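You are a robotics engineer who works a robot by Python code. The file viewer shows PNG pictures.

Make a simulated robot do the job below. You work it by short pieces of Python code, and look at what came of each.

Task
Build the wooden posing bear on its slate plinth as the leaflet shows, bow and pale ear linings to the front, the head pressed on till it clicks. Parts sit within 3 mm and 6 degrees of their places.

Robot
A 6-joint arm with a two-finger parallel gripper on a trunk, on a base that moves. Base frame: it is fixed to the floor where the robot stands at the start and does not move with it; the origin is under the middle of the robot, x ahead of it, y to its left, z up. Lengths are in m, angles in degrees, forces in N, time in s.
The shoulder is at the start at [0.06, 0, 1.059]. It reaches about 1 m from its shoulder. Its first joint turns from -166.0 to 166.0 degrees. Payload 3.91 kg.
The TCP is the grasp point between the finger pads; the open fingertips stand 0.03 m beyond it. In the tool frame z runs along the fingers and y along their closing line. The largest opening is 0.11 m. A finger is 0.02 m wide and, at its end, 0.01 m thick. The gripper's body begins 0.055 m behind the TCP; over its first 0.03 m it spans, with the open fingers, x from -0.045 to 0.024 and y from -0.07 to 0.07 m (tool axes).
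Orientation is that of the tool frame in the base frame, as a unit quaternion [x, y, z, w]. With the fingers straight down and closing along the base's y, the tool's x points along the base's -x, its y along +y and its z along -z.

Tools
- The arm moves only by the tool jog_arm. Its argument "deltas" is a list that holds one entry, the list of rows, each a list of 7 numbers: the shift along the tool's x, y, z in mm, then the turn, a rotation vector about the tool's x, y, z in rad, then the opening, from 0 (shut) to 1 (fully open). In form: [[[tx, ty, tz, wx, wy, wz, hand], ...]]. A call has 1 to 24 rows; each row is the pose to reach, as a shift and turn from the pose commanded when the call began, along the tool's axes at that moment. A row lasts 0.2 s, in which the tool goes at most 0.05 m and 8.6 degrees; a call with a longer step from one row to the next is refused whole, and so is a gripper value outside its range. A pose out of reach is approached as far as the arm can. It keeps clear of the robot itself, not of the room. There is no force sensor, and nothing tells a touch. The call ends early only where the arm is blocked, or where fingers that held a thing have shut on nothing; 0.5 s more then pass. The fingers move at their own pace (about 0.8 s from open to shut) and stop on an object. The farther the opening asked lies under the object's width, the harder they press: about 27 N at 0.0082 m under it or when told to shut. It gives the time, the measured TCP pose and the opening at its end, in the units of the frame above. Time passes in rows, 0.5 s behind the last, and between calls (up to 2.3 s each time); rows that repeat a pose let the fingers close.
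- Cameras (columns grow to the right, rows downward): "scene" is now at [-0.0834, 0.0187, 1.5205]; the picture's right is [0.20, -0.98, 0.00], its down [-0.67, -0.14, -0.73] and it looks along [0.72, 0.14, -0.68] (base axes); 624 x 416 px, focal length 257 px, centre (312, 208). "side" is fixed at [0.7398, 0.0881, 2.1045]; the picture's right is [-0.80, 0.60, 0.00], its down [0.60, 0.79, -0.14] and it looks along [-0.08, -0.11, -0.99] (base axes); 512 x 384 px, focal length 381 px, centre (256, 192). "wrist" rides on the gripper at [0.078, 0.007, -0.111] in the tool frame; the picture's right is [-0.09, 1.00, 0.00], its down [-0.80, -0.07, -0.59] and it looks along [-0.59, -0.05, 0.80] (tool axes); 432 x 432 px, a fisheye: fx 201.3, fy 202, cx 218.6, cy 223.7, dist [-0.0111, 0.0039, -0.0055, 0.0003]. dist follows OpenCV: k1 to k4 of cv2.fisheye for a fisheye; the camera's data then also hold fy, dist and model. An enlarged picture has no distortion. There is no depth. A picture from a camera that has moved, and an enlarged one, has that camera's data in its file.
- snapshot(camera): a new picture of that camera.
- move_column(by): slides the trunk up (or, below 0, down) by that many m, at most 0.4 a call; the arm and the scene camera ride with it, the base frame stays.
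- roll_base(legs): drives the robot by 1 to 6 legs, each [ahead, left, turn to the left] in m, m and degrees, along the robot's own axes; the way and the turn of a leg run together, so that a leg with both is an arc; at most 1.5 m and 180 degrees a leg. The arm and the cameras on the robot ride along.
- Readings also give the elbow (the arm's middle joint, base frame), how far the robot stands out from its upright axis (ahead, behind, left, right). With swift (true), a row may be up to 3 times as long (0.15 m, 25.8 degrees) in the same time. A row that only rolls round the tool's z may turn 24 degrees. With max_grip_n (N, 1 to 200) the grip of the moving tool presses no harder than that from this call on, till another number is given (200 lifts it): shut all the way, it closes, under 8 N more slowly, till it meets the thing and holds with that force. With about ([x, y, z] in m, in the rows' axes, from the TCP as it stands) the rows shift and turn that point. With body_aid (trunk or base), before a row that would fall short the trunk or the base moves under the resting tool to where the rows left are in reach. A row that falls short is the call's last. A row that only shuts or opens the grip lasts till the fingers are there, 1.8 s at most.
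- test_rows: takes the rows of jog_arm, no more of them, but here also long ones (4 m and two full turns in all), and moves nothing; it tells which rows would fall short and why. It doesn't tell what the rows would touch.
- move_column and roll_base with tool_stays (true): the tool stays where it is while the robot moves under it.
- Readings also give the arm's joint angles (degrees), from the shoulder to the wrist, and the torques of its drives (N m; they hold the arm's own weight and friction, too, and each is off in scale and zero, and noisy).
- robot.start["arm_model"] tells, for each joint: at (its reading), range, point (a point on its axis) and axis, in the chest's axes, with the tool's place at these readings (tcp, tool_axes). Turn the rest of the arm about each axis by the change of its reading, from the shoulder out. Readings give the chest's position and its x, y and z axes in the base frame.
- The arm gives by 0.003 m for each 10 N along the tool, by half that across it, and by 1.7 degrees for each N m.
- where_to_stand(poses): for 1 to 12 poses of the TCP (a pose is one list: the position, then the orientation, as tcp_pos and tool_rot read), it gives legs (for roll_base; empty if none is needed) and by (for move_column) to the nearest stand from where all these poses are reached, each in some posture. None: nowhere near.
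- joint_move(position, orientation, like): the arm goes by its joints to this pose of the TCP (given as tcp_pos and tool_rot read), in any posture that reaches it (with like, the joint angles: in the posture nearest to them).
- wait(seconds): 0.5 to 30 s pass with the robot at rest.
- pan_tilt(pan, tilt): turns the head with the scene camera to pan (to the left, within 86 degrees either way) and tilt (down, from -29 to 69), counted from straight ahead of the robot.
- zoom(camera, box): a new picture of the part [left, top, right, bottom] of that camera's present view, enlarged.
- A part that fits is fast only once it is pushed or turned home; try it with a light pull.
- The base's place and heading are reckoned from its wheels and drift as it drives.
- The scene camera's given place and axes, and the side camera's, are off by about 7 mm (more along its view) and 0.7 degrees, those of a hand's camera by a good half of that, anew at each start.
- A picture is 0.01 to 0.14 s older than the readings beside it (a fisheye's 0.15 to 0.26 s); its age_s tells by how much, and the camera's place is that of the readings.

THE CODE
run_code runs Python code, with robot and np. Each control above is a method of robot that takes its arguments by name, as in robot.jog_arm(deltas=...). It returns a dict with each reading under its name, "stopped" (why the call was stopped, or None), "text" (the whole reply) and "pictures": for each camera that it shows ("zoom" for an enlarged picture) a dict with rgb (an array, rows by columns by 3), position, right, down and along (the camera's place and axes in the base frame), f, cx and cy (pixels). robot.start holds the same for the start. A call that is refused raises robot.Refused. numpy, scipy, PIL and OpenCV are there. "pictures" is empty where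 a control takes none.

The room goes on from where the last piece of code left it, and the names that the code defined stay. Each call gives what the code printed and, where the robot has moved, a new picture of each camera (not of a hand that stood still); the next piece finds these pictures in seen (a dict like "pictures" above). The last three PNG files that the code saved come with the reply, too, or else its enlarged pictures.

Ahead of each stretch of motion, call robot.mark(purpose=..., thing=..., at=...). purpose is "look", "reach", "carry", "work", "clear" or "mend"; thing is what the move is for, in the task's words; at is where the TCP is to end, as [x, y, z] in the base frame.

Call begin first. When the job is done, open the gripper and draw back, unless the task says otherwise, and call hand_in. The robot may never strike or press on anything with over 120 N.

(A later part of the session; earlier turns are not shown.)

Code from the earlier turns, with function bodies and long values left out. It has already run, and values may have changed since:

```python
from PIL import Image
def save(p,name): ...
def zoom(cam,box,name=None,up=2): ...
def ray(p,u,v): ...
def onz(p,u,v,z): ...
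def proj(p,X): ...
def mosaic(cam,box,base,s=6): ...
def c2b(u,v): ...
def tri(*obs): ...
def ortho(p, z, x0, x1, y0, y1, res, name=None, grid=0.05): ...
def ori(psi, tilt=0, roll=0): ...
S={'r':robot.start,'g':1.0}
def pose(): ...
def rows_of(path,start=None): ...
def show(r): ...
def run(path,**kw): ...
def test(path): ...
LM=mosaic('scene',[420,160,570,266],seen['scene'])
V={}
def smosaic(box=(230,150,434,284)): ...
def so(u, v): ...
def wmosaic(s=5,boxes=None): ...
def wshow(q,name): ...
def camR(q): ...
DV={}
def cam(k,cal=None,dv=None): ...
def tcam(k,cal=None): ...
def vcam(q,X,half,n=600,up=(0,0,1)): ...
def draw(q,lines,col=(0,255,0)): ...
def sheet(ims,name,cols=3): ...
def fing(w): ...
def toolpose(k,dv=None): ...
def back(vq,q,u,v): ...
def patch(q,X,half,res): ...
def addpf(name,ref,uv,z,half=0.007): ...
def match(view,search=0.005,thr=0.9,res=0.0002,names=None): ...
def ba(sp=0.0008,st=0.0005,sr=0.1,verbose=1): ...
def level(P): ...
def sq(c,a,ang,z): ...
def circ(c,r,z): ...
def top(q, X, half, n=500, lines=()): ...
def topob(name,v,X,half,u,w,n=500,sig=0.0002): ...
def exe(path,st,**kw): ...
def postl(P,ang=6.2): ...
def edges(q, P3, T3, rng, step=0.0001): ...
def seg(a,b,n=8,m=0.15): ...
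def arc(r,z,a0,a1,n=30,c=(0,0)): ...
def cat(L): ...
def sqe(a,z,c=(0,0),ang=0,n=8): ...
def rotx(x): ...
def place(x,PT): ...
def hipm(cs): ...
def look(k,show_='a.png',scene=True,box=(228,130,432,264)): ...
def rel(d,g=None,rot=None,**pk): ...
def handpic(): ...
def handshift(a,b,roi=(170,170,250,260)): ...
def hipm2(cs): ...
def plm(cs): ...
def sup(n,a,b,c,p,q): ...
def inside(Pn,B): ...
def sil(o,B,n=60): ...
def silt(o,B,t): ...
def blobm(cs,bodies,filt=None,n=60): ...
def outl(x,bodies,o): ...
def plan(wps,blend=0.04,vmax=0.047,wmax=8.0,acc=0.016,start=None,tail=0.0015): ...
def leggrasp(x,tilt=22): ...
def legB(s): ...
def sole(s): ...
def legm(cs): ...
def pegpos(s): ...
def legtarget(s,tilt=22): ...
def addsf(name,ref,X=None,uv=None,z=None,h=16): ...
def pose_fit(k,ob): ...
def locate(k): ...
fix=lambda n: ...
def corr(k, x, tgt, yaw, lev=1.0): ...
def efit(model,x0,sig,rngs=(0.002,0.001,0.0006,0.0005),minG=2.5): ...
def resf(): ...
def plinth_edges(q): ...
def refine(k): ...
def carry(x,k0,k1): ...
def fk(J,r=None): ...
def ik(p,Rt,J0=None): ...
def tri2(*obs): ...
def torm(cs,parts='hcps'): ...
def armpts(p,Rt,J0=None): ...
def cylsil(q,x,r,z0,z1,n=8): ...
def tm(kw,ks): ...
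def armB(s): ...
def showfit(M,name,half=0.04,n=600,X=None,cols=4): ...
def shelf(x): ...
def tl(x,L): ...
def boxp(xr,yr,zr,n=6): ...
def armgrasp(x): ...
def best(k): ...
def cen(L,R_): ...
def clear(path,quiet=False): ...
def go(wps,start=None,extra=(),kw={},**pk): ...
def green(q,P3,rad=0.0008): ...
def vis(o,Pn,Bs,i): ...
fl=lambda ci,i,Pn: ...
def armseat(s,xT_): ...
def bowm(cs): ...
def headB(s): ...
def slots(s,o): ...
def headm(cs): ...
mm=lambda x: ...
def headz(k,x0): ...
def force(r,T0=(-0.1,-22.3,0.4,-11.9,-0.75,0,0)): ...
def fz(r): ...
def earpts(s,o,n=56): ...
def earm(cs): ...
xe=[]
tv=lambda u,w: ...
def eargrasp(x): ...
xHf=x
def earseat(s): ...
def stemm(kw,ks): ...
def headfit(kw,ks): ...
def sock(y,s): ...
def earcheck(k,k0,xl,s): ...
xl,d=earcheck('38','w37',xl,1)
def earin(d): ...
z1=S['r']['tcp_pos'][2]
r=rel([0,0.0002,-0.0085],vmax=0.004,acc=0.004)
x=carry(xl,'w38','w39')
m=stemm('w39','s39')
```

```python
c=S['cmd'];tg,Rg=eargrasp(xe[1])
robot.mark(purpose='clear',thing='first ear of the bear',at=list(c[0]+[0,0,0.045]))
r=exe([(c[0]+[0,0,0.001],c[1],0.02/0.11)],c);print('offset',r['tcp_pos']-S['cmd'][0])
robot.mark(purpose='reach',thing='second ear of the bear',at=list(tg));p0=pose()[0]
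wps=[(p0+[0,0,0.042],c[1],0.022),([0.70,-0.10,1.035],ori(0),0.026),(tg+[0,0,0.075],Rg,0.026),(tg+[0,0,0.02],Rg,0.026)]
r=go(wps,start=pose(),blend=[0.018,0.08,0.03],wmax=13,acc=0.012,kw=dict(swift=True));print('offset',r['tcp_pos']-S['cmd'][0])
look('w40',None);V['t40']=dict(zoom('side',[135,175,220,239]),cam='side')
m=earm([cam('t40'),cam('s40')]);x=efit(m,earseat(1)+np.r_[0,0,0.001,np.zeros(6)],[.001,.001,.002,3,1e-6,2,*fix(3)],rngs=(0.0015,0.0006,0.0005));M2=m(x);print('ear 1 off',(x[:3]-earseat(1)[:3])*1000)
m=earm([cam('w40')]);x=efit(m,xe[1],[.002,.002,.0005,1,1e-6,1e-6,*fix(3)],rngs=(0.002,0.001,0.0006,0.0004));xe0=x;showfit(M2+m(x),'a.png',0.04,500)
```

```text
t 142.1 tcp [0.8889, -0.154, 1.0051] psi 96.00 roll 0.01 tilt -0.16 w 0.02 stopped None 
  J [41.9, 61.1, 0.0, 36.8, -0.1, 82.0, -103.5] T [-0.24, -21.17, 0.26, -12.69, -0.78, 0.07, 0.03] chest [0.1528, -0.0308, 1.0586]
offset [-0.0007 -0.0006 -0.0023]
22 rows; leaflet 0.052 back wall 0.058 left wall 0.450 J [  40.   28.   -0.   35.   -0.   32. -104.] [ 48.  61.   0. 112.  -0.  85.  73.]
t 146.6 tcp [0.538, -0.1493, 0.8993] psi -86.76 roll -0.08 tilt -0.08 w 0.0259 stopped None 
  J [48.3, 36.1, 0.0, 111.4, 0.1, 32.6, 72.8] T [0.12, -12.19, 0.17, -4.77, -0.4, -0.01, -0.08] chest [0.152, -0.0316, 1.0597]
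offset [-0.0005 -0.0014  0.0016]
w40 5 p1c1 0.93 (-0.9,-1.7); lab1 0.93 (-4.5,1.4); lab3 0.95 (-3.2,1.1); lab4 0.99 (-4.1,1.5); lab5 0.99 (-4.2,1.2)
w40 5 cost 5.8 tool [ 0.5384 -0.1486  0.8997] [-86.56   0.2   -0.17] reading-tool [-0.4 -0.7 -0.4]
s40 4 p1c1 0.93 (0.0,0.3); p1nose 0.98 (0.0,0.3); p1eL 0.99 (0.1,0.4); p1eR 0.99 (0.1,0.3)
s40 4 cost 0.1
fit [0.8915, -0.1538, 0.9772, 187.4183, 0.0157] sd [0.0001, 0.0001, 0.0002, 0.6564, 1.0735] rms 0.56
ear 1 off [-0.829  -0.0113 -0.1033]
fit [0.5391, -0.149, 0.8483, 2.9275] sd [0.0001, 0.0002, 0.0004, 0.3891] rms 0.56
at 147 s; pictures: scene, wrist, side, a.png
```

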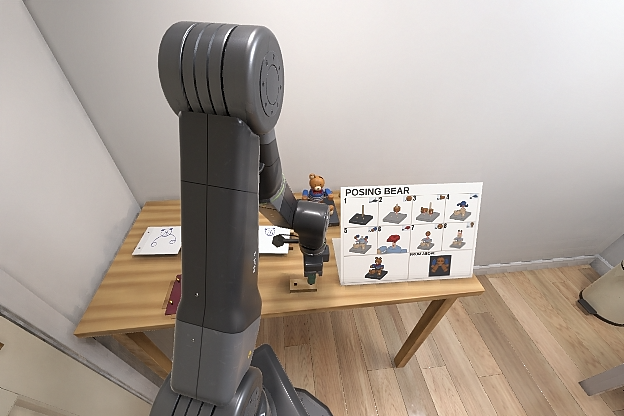

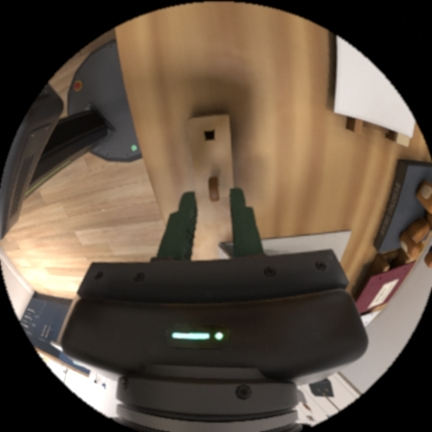

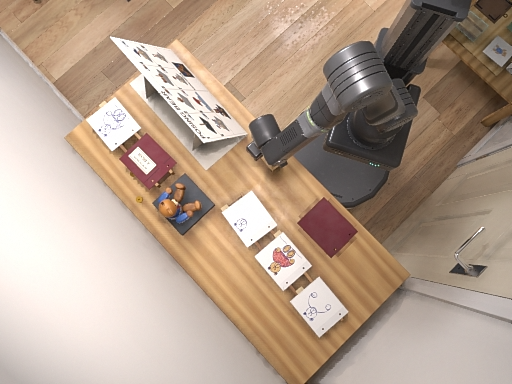

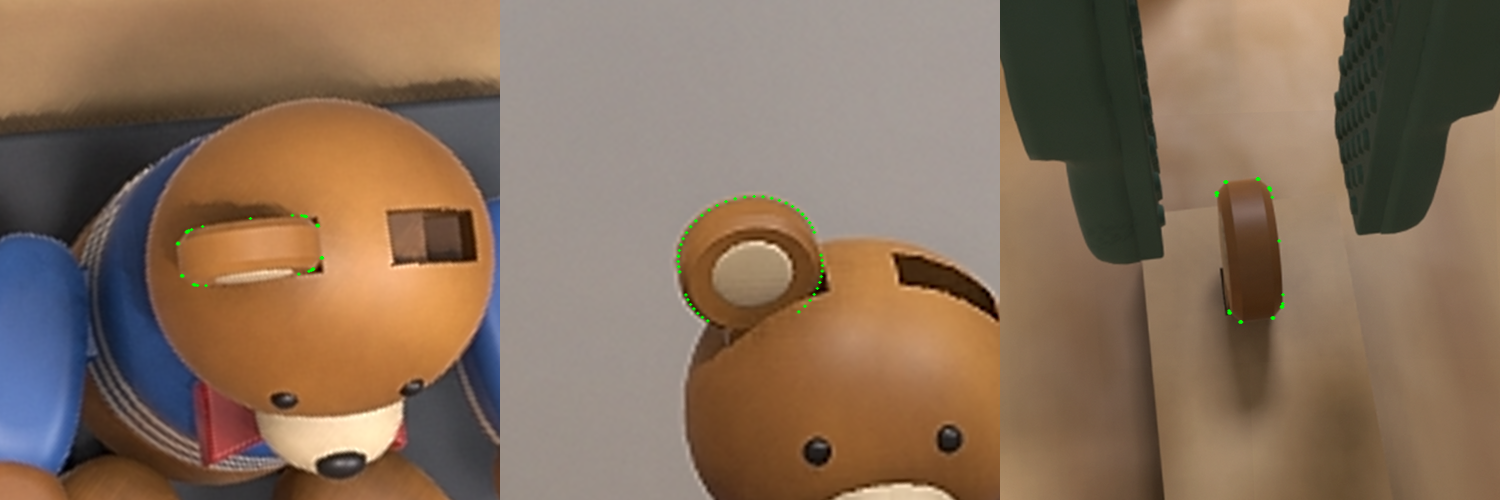

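```python
tg,Rg=eargrasp(np.r_[xe0[:3]+[0,0,0.0012],3.2])
r=go([(tg,Rg,0.02)],start=toolpose('w40'),extra=[0],tail=0.003);print('offset',r['tcp_pos']-S['cmd'][0])
xs_=earseat(-1);tt,Rr=eargrasp(xs_);tt=tt+[-0.0012,0,0.001]
if 0.006<r['width']<0.011:
    robot.mark(purpose='carry',thing='second ear of the bear',at=list(tt))
    wps=[(tg+[0,0,0.07],Rg),([0.70,-0.11,1.04],ori(0)),(tt+[0,0,0.05],Rr),(tt+[0,0,0.026],Rr)]
    r=go(wps,blend=[0.04,0.08,0.012],wmax=13,acc=0.012,kw=dict(swift=True));print('offset',r['tcp_pos']-S['cmd'][0])
    look('w41',None);refine('w41');t,Rt=toolpose('w41');y,M1=headfit('w41','s41')
    m=stemm('w41','s41');x=efit(m,np.r_[t-[0,0,0.0282],186,0,0,xl[6:]],[.001,.002,.0015,.3,1,.3,*fix(3)],rngs=(0.0012,0.0006,0.0004),minG=1.5);xl=x
    showfit([(M1[i][0],*cat([M1[i][1:],m(x)[i][1:]])) for i in(0,1)],'a.png',0.035,600,X=x[:3]-[0,-0.005,0.022])
    d=tl(x,[0,0,-x[7]])-sock(y,-1);print('offset',d*1000)
```

```text
t 149.0 tcp [0.538, -0.1485, 0.8785] psi -86.84 roll -0.33 tilt 0.32 w 0.0071 stopped None 
  J [48.1, 39.5, 0.0, 111.7, -0.9, 28.9, 73.9] T [-0.64, -11.86, 0.23, -4.69, -0.32, -0.17, -0.05] chest [0.1519, -0.0316, 1.0597]
offset [-0.0011  0.0005  0.0005]
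22 rows; leaflet 0.043 back wall 0.056 left wall 0.450 J [  41.   29.   -0.   29.   -0.   29. -106.] [ 48.  62.   0. 112.  -0.  90.  73.]
t 153.7 tcp [0.8985, -0.1884, 1.0305] psi 95.84 roll 0.49 tilt -0.14 w 0.0071 stopped None 
  J [44.5, 63.3, 0.0, 28.4, -0.3, 88.7, -106.1] T [0.46, -22.4, 0.23, -12.61, -0.77, -0.03, -0.04] chest [0.1521, -0.0317, 1.0604]
offset [ 0.0035  0.0014 -0.0023]
w41 10 p1c1 0.97 (-0.9,-0.8); p1c3 0.98 (-0.7,-0.8); p1nose 0.97 (-1.0,-0.4); p1eL 0.95 (-0.9,-0.4); p1eR 0.98 (-0.9,-0.4); lab1 0.98 (-0.4,-1.6); nut 0.97 (0.3,-1.3); bk4 0.94 (-2.4,-0.3); lab4 0.99 (-0.6,-1.5); lab5 1.00 (-0.3,-1.5)
w41 10 cost 5.4 tool [ 0.8984 -0.1885  1.0293] [95.91  0.45 -0.04] reading-tool [0.1 0.1 1.2]
s41 2 p1c1 0.97 (-0.3,0.1); p1c3 0.99 (0.4,0.3)
s41 4 cost 1.1
w41 edges 46 cost 9.1 tool [ 0.8984 -0.1887  1.029 ] [95.9   0.46  0.01] reading-tool [0.1 0.3 1.5]
fit [0.8938, -0.1716, 0.9264, 7.0949, -0.0806, -1.7365, 0.0058, 0.022, 0.0044, 0.0138] sd [0.0001, 0.0001, 0.0001, 0.2653, 0.1868, 0.2067] rms 0.48
fit [0.8979, -0.1898, 1.0012, 185.9984, 0.3364, -0.0069] sd [0.0001, 0.0001, 0.0002, 0.2919, 0.2935, 0.2972] rms 0.3
offset [ 2.8599 -0.5883 10.7437]
at 154 s; pictures: scene, wrist, side, a.png
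```

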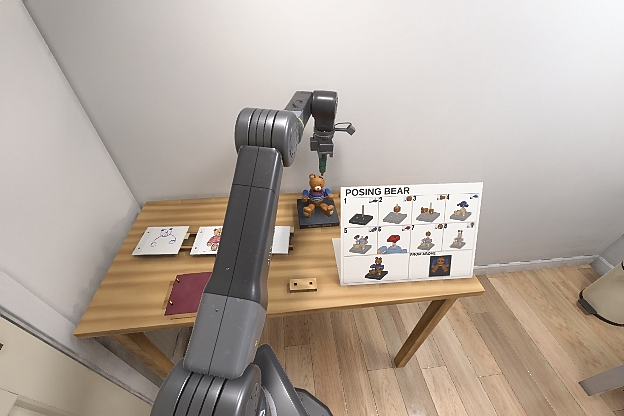

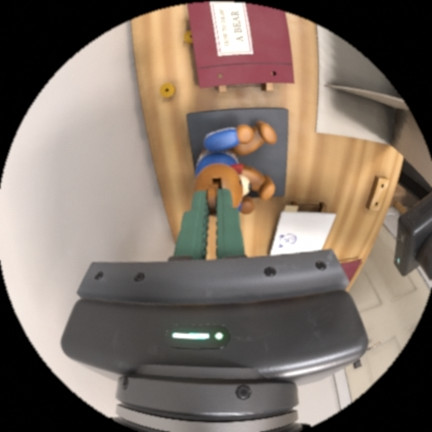

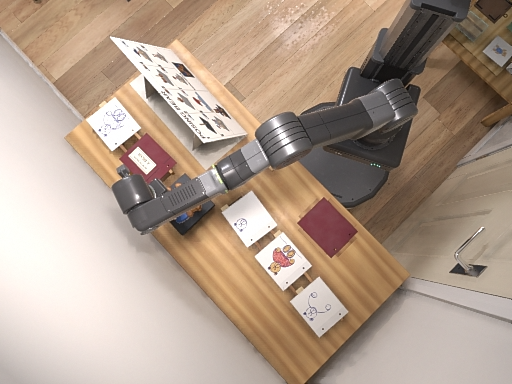

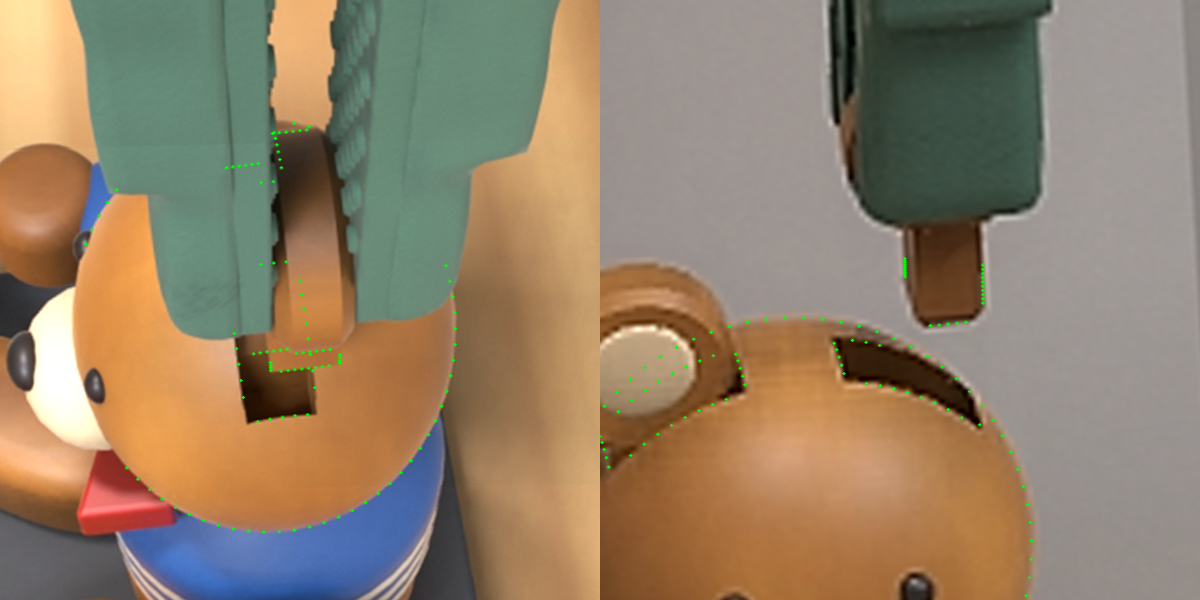

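```python
r=rel([-0.0023,0.0005,-0.0035],vmax=0.004,acc=0.004,tail=0.0007)
print(r['tcp_pos'],r['stopped'])
xl,d=earcheck('42','w41',xl,-1)
print(d)
```

```text
t 154.7 tcp [0.8951, -0.1894, 1.0267] psi 95.84 roll 0.49 tilt -0.14 w 0.0071 stopped None 
  J [44.5, 62.8, 0.0, 29.9, -0.3, 87.6, -106.1] T [0.21, -22.12, 0.19, -12.83, -0.76, 0.01, -0.04] chest [0.152, -0.0317, 1.0604]
[0.8951, -0.1894, 1.0267] None
w42 9 p1c1 0.97 (-2.8,-1.1); p1c3 0.98 (-2.0,-1.2); p1nose 0.98 (-2.4,-0.4); p1eL 0.98 (-2.3,-0.3); p1eR 0.99 (-2.3,-0.5); lab1 0.98 (-1.1,-3.0); nut 0.98 (-0.2,-2.5); lab4 1.00 (-1.5,-2.9); lab5 1.00 (-1.1,-2.9)
w42 9 cost 9.1 tool [ 0.8952 -0.1885  1.0254] [95.88  0.37  0.13] reading-tool [-0.1 -0.9  1.3]
s42 2 p1c1 0.97 (-0.2,0.2); p1c3 0.99 (0.5,0.3)
s42 5 cost 1.3
w42 edges 46 cost 11.1 tool [ 0.8954 -0.1884  1.0253] [95.87  0.43  0.11] reading-tool [-0.3 -1.   1.4]
fit [0.8934, -0.1717, 0.926, 7.3567, 0.0555, -0.4948, 0.0058, 0.022, 0.0044, 0.0152] sd [0.0001, 0.0001, 0.0001, 0.2801, 0.1811, 0.1993] rms 0.57
fit [0.8949, -0.1895, 0.9974, 185.9637, 0.2108, 0.0255] sd [0.0001, 0.0001, 0.0002, 0.1976, 0.2168, 0.1978] rms 0.38
offset [-0.8519  0.5598  7.4006]
[-0.0009  0.0006  0.0074]
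at 155 s; pictures: scene, wrist, side, a.png
```

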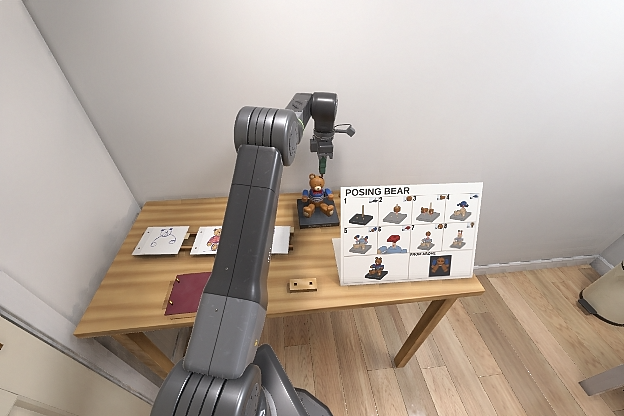

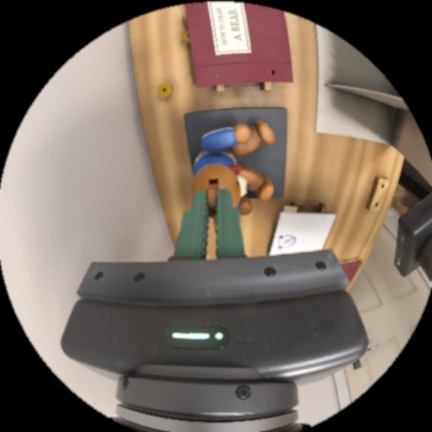

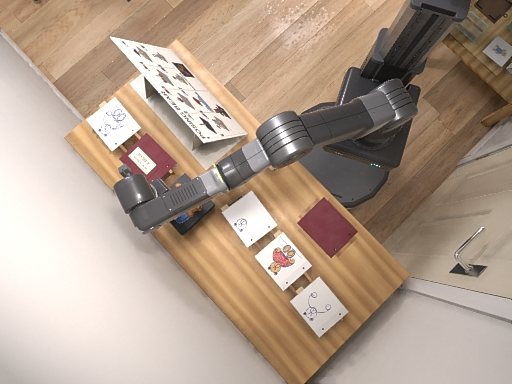

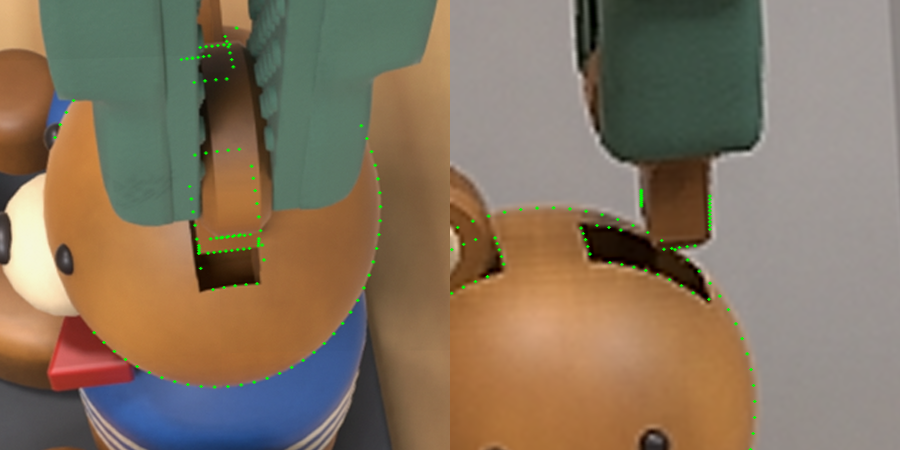

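```python
earin(d)
print(S['r']['tcp_pos'])
```

```text
t 156.4 tcp [0.8964, -0.1883, 1.0153] psi 95.84 roll 0.41 tilt -0.06 w 0.0071 stopped None 
  J [44.5, 63.3, 0.0, 30.7, -0.3, 86.2, -106.1] T [-0.24, -21.97, 0.23, -12.46, -0.76, 0.06, -0.03] chest [0.152, -0.0317, 1.0604]
(0, 0, 0.99) 0.011399999999999855 up force by J2 -0.6, by J4 1.6
t 157.5 tcp [0.8953, -0.1897, 1.0078] psi 95.84 roll 0.49 tilt -0.14 w 0.0071 stopped None 
  J [44.6, 63.6, 0.0, 31.5, -0.2, 85.2, -106.1] T [0.32, -21.13, 0.31, -11.98, -0.76, -0.01, 0.04] chest [0.1519, -0.0316, 1.0604]
(0, 0, 0.99) 0.018899999999999917 up force by J2 -3.0, by J4 0.2
[0.8953, -0.1897, 1.0078]
at 157 s; pictures: scene, wrist, side, b.png
```

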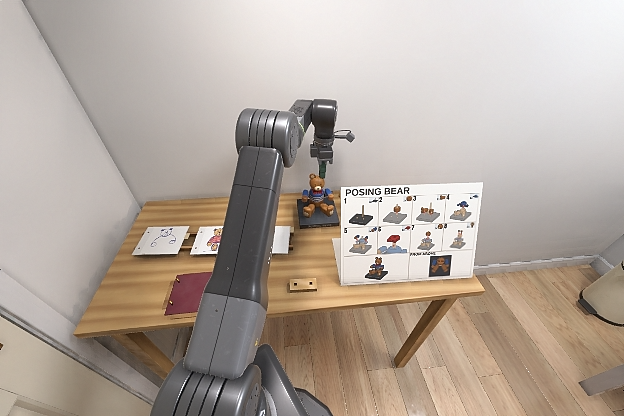

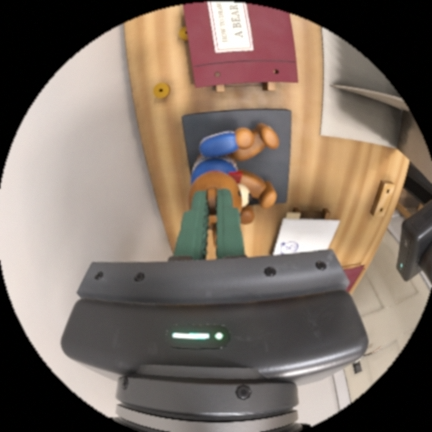

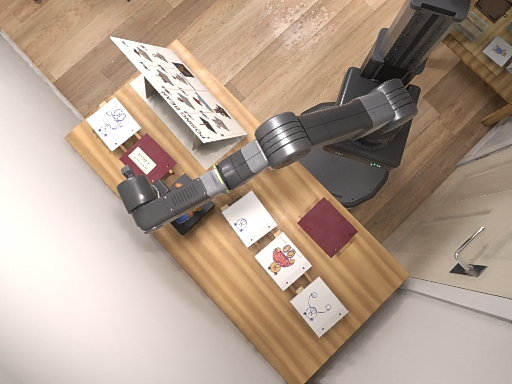

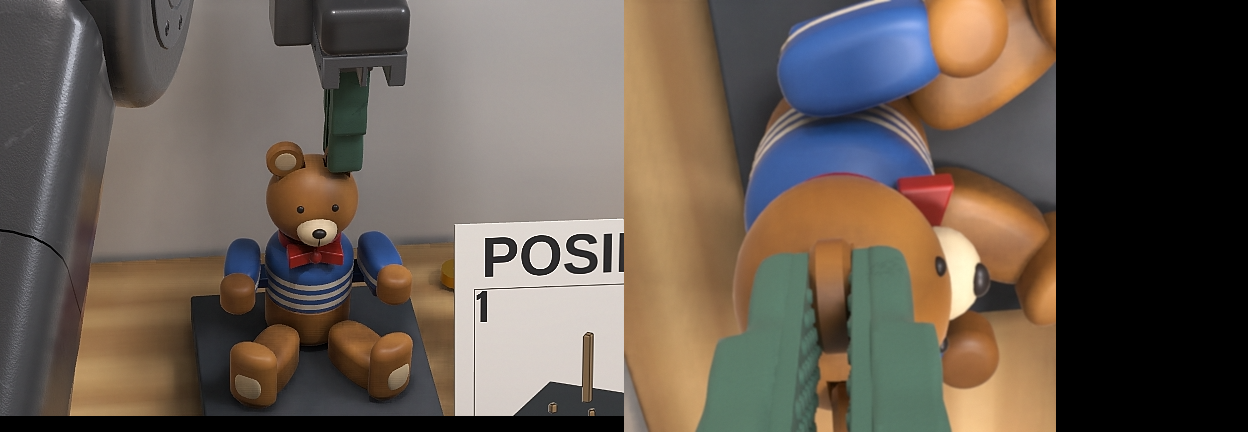

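```python
robot.mark(purpose='clear',thing='second ear of the bear',at=[0.78,-0.04,1.08])
c=S['cmd']
r=exe([(c[0]+[0,0,0.0005],c[1],0.02/0.11)],c)
p0=pose()[0]
wps=[(p0+[0,0,0.045],c[1],0.024),(np.array([0.78,-0.04,1.08]),c[1],0.07)]
st=pose()
path=plan(wps,start=st,blend=0.02)
cl=clear([(st[0],st[1],0)]+path,False);print('clearance',cl,len(path))
sheet([zoom('scene',[265,150,369,219])['rgb'],zoom('wrist',[165,135,265,235])['rgb']],'a.png')
if cl>0.02 and r['stopped'] is None:
    r=go(wps,start=st,blend=0.02)
    zoom('scene',[265,150,369,219],'b.png')
```

```text
t 158.2 tcp [0.895, -0.1902, 1.007] psi 95.84 roll 0.65 tilt 0.03 w 0.02 stopped None 
  J [44.6, 63.6, 0.0, 31.5, -0.2, 85.3, -106.2] T [-0.38, -22.3, 0.25, -11.93, -0.82, -0.04, 0.01] chest [0.152, -0.0317, 1.0604]
10 rows; leaflet 0.124 back wall 0.055 left wall 0.441 J [  32.   40.   -0.   29.   -0.   76. -106.] [ 45.  64.   0.  64.  -0.  89. -94.]
clearance 0.05480154209452037 9
10 rows; leaflet 0.124 back wall 0.055 left wall 0.441 J [  32.   40.   -0.   29.   -0.   76. -106.] [ 45.  64.   0.  64.  -0.  89. -94.]
t 160.3 tcp [0.7784, -0.0394, 1.0773] psi 96.32 roll -0.31 tilt -0.34 w 0.0688 stopped None 
  J [32.0, 39.7, 0.0, 64.7, -0.3, 75.0, -94.0] T [0.09, -16.29, 0.21, -12.44, -0.7, 0.08, -0.02] chest [0.1522, -0.0308, 1.0596]
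at 160 s; pictures: scene, wrist, side, a.png, b.png
```

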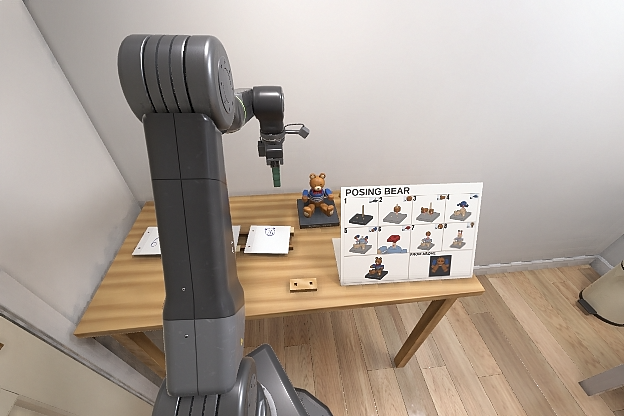

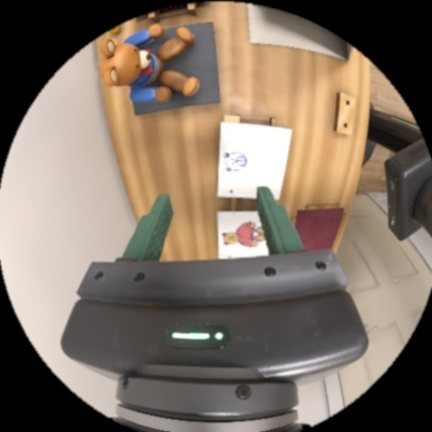

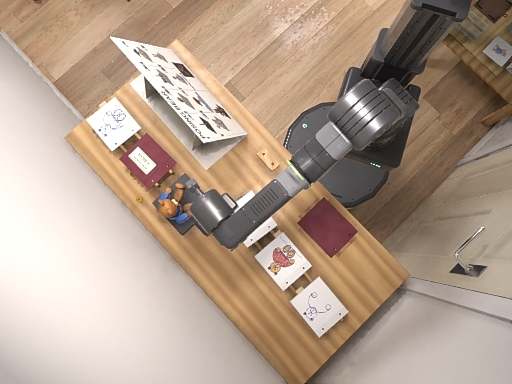

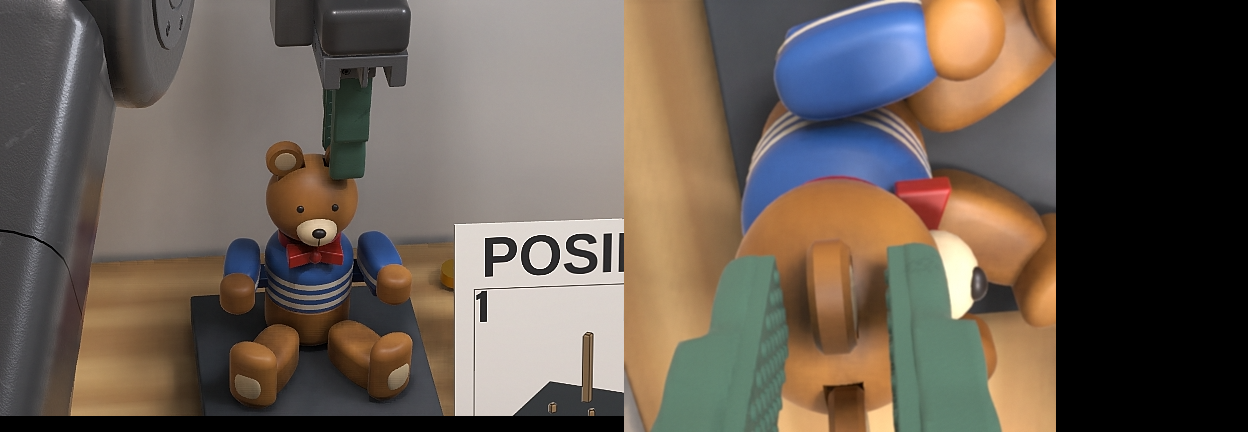

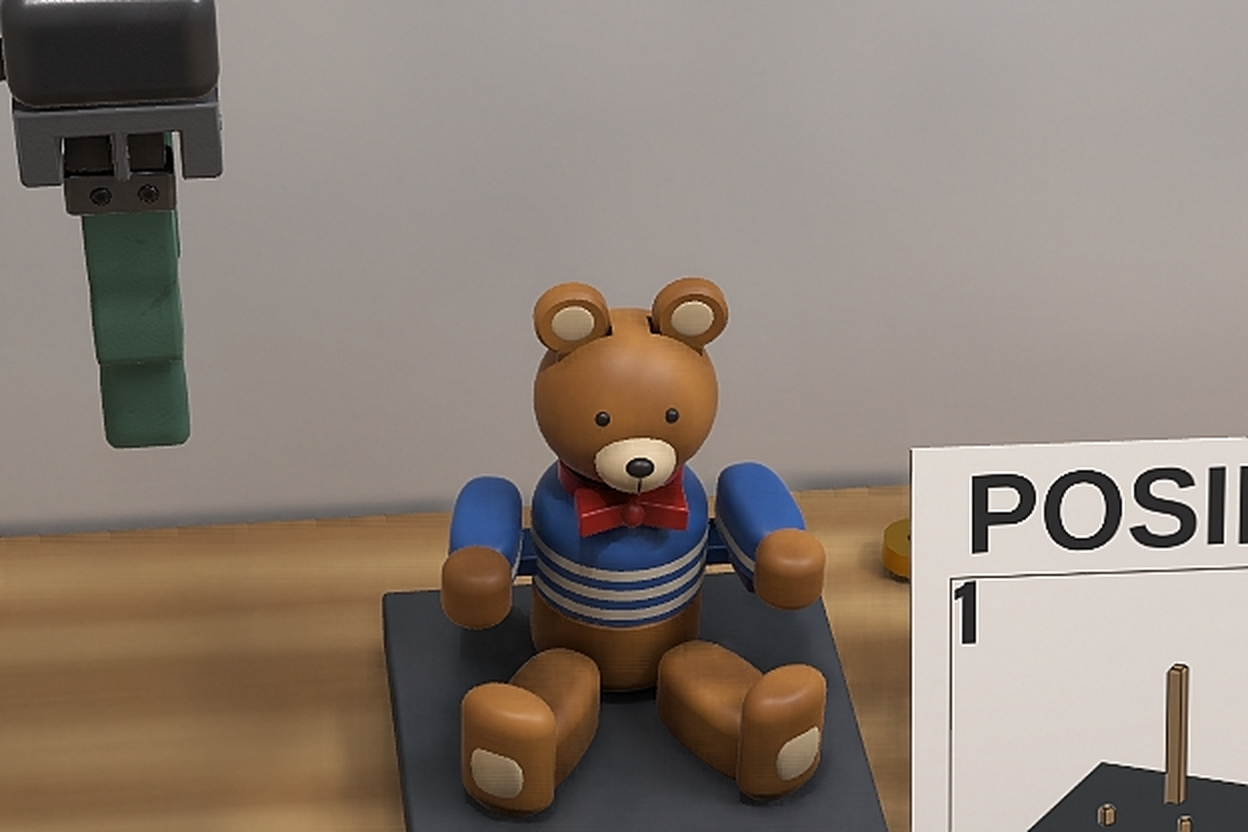

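```python
z1=zoom('scene',[338,180,488,285],'a.png')
sheet([zoom('scene',[352,250,402,283])['rgb'],zoom('scene',[270,168,366,232])['rgb']],'b.png')
sheet([zoom('scene',[415,250,465,283])['rgb'],zoom('side',[135,175,220,239])['rgb'],zoom('wrist',[90,5,220,135])['rgb']],'c.png')
```

```text
at 160 s; pictures: a.png, b.png, c.png
```

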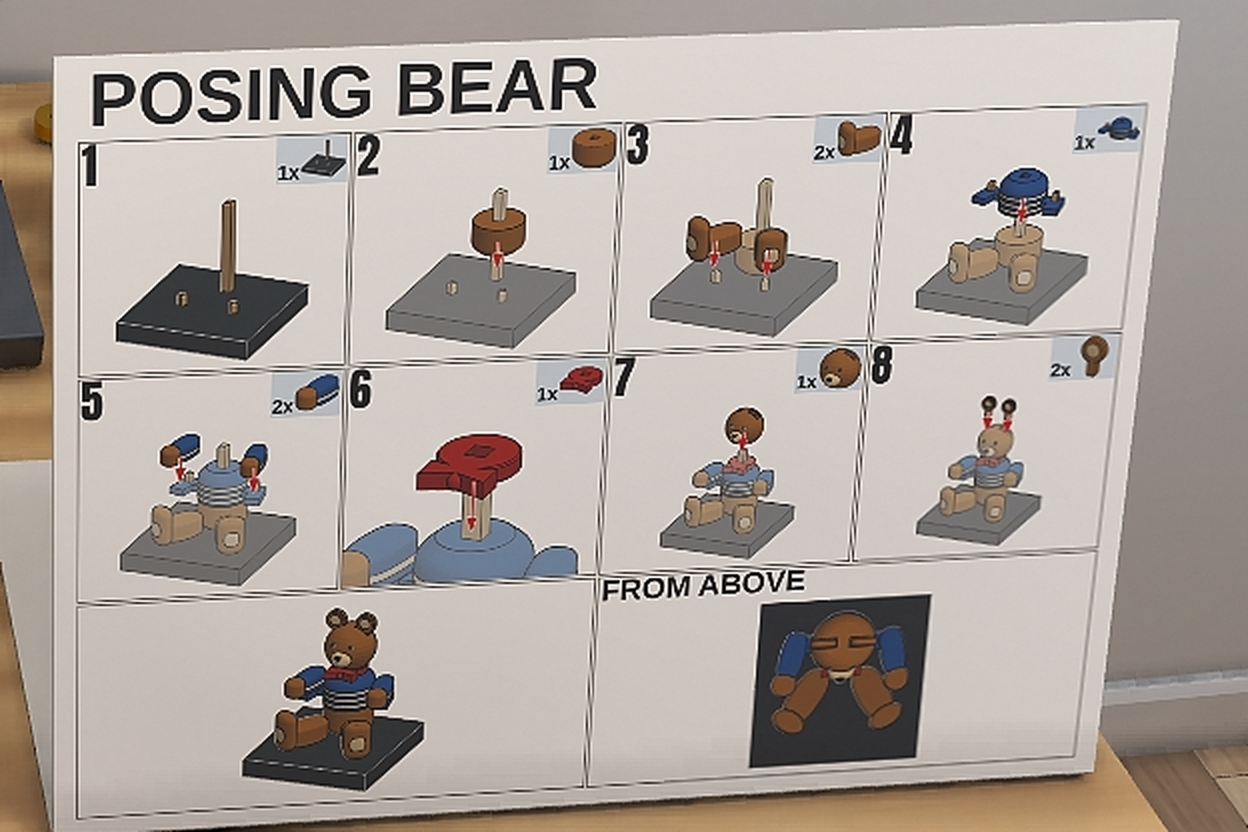

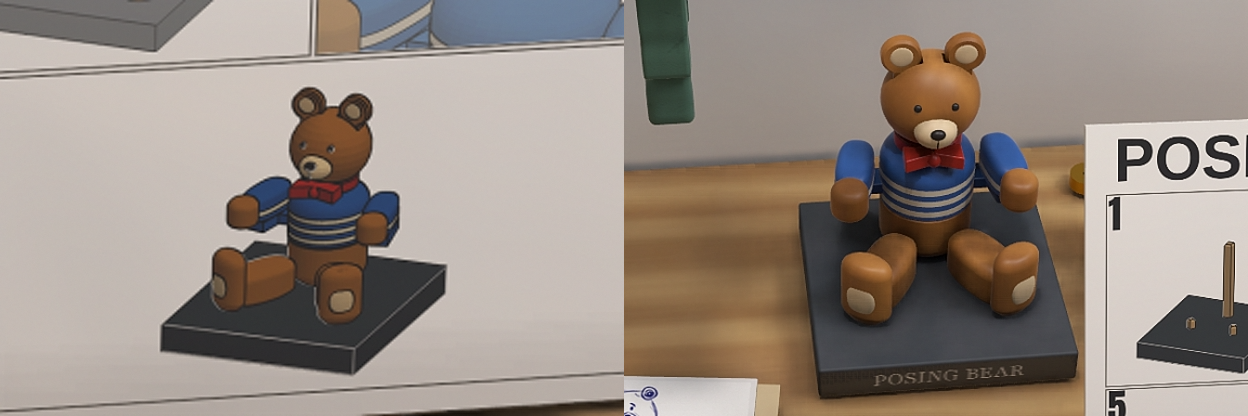

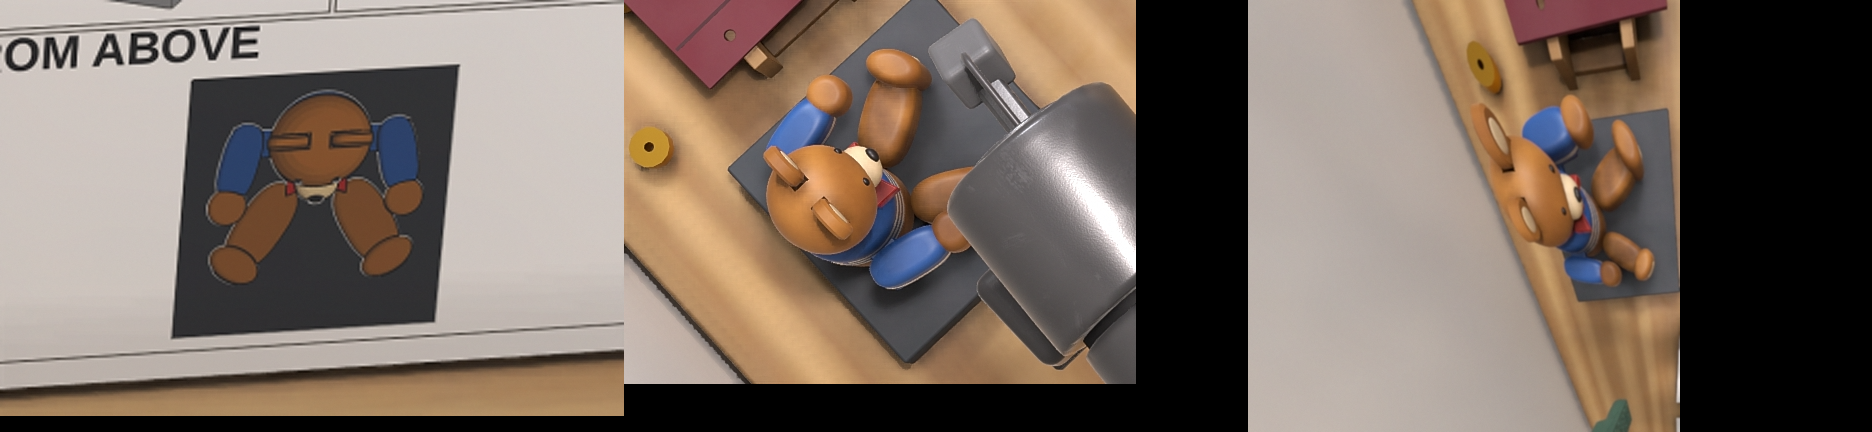

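```python
V['s43']=smosaic((228,130,432,264));match('s43',0.003);locate('s43')
b=robot.snapshot(camera='side')['pictures']['side'];q=mosaic('side',[130,170,220,240],b);q['cam']='side';V['t43']=q
if 't40' in DV: DV['t43']=DV['t40']
cs=[cam('t43'),cam('s43')]
mh=headm(cs)
yh=efit(mh,xHf[:14],[.001,.001,.001,2,.5,.5,*fix(8)],rngs=(0.001,0.0006,0.0004),minG=1.5)
res=[]
for s in (1,-1):
    m=earm(cs);x0=earseat(s)
    x=efit(m,x0,[.001,.001,.002,3,1,1,*fix(len(x0)-6)],rngs=(0.0015,0.0008,0.0005),minG=1.5)
    print(s,'off mm',np.round((x[:3]-x0[:3])*1000,1),'deg',np.round(x[3:6]-x0[3:6],1));res.append(m(x))
showfit([(cs[i],*cat([mh(yh)[i][1:],res[0][i][1:],res[1][i][1:]])) for i in (0,1)],'a.png',0.045,500,X=np.array([0.8943,-0.1718,0.962]))
```

```text
s43 8 p1c1 0.93 (-0.0,0.4); p1c2 0.96 (-0.2,0.6); p1c3 0.99 (0.5,0.2); p1c4 0.95 (0.1,0.5); p1nose 0.98 (0.1,0.4); p1eL 0.98 (0.2,0.4); p1eR 0.97 (0.2,0.4); p2c3 0.99 (0.3,0.3)
s43 12 cost 1.1
fit [0.8948, -0.1718, 0.9253, 6.0456, 0.7146, -1.0574] sd [0.0001, 0.0001, 0.0001, 0.273, 0.2024, 0.2121] rms 0.49
fit [0.8918, -0.1546, 0.9773, 185.5611, 0.0007, -0.0227] sd [0.0001, 0.0001, 0.0002, 0.6559, 1.0, 0.752] rms 0.52
1 off mm [-0.5 -0.8  0. ] deg [-0.6  0.  -0. ]
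fit [0.8958, -0.1907, 0.977, 186.0315, -0.0011, 0.2086] sd [0.0001, 0.0001, 0.0001, 0.6339, 1.0, 0.7326] rms 0.42
-1 off mm [-0.5 -0.9 -0.3] deg [-0.1 -0.   0.2]
at 160 s; pictures: a.png
```

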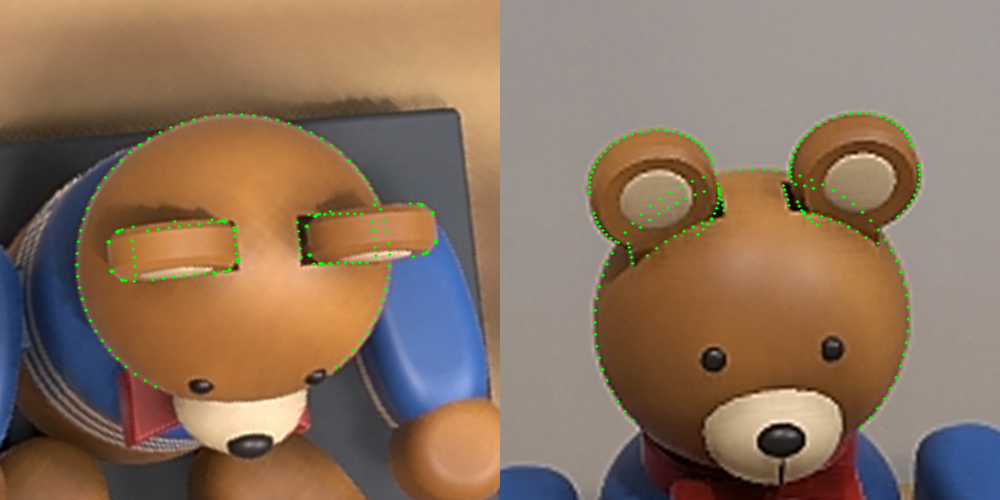

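Request:
hand_in()

```text
Handed in.
```

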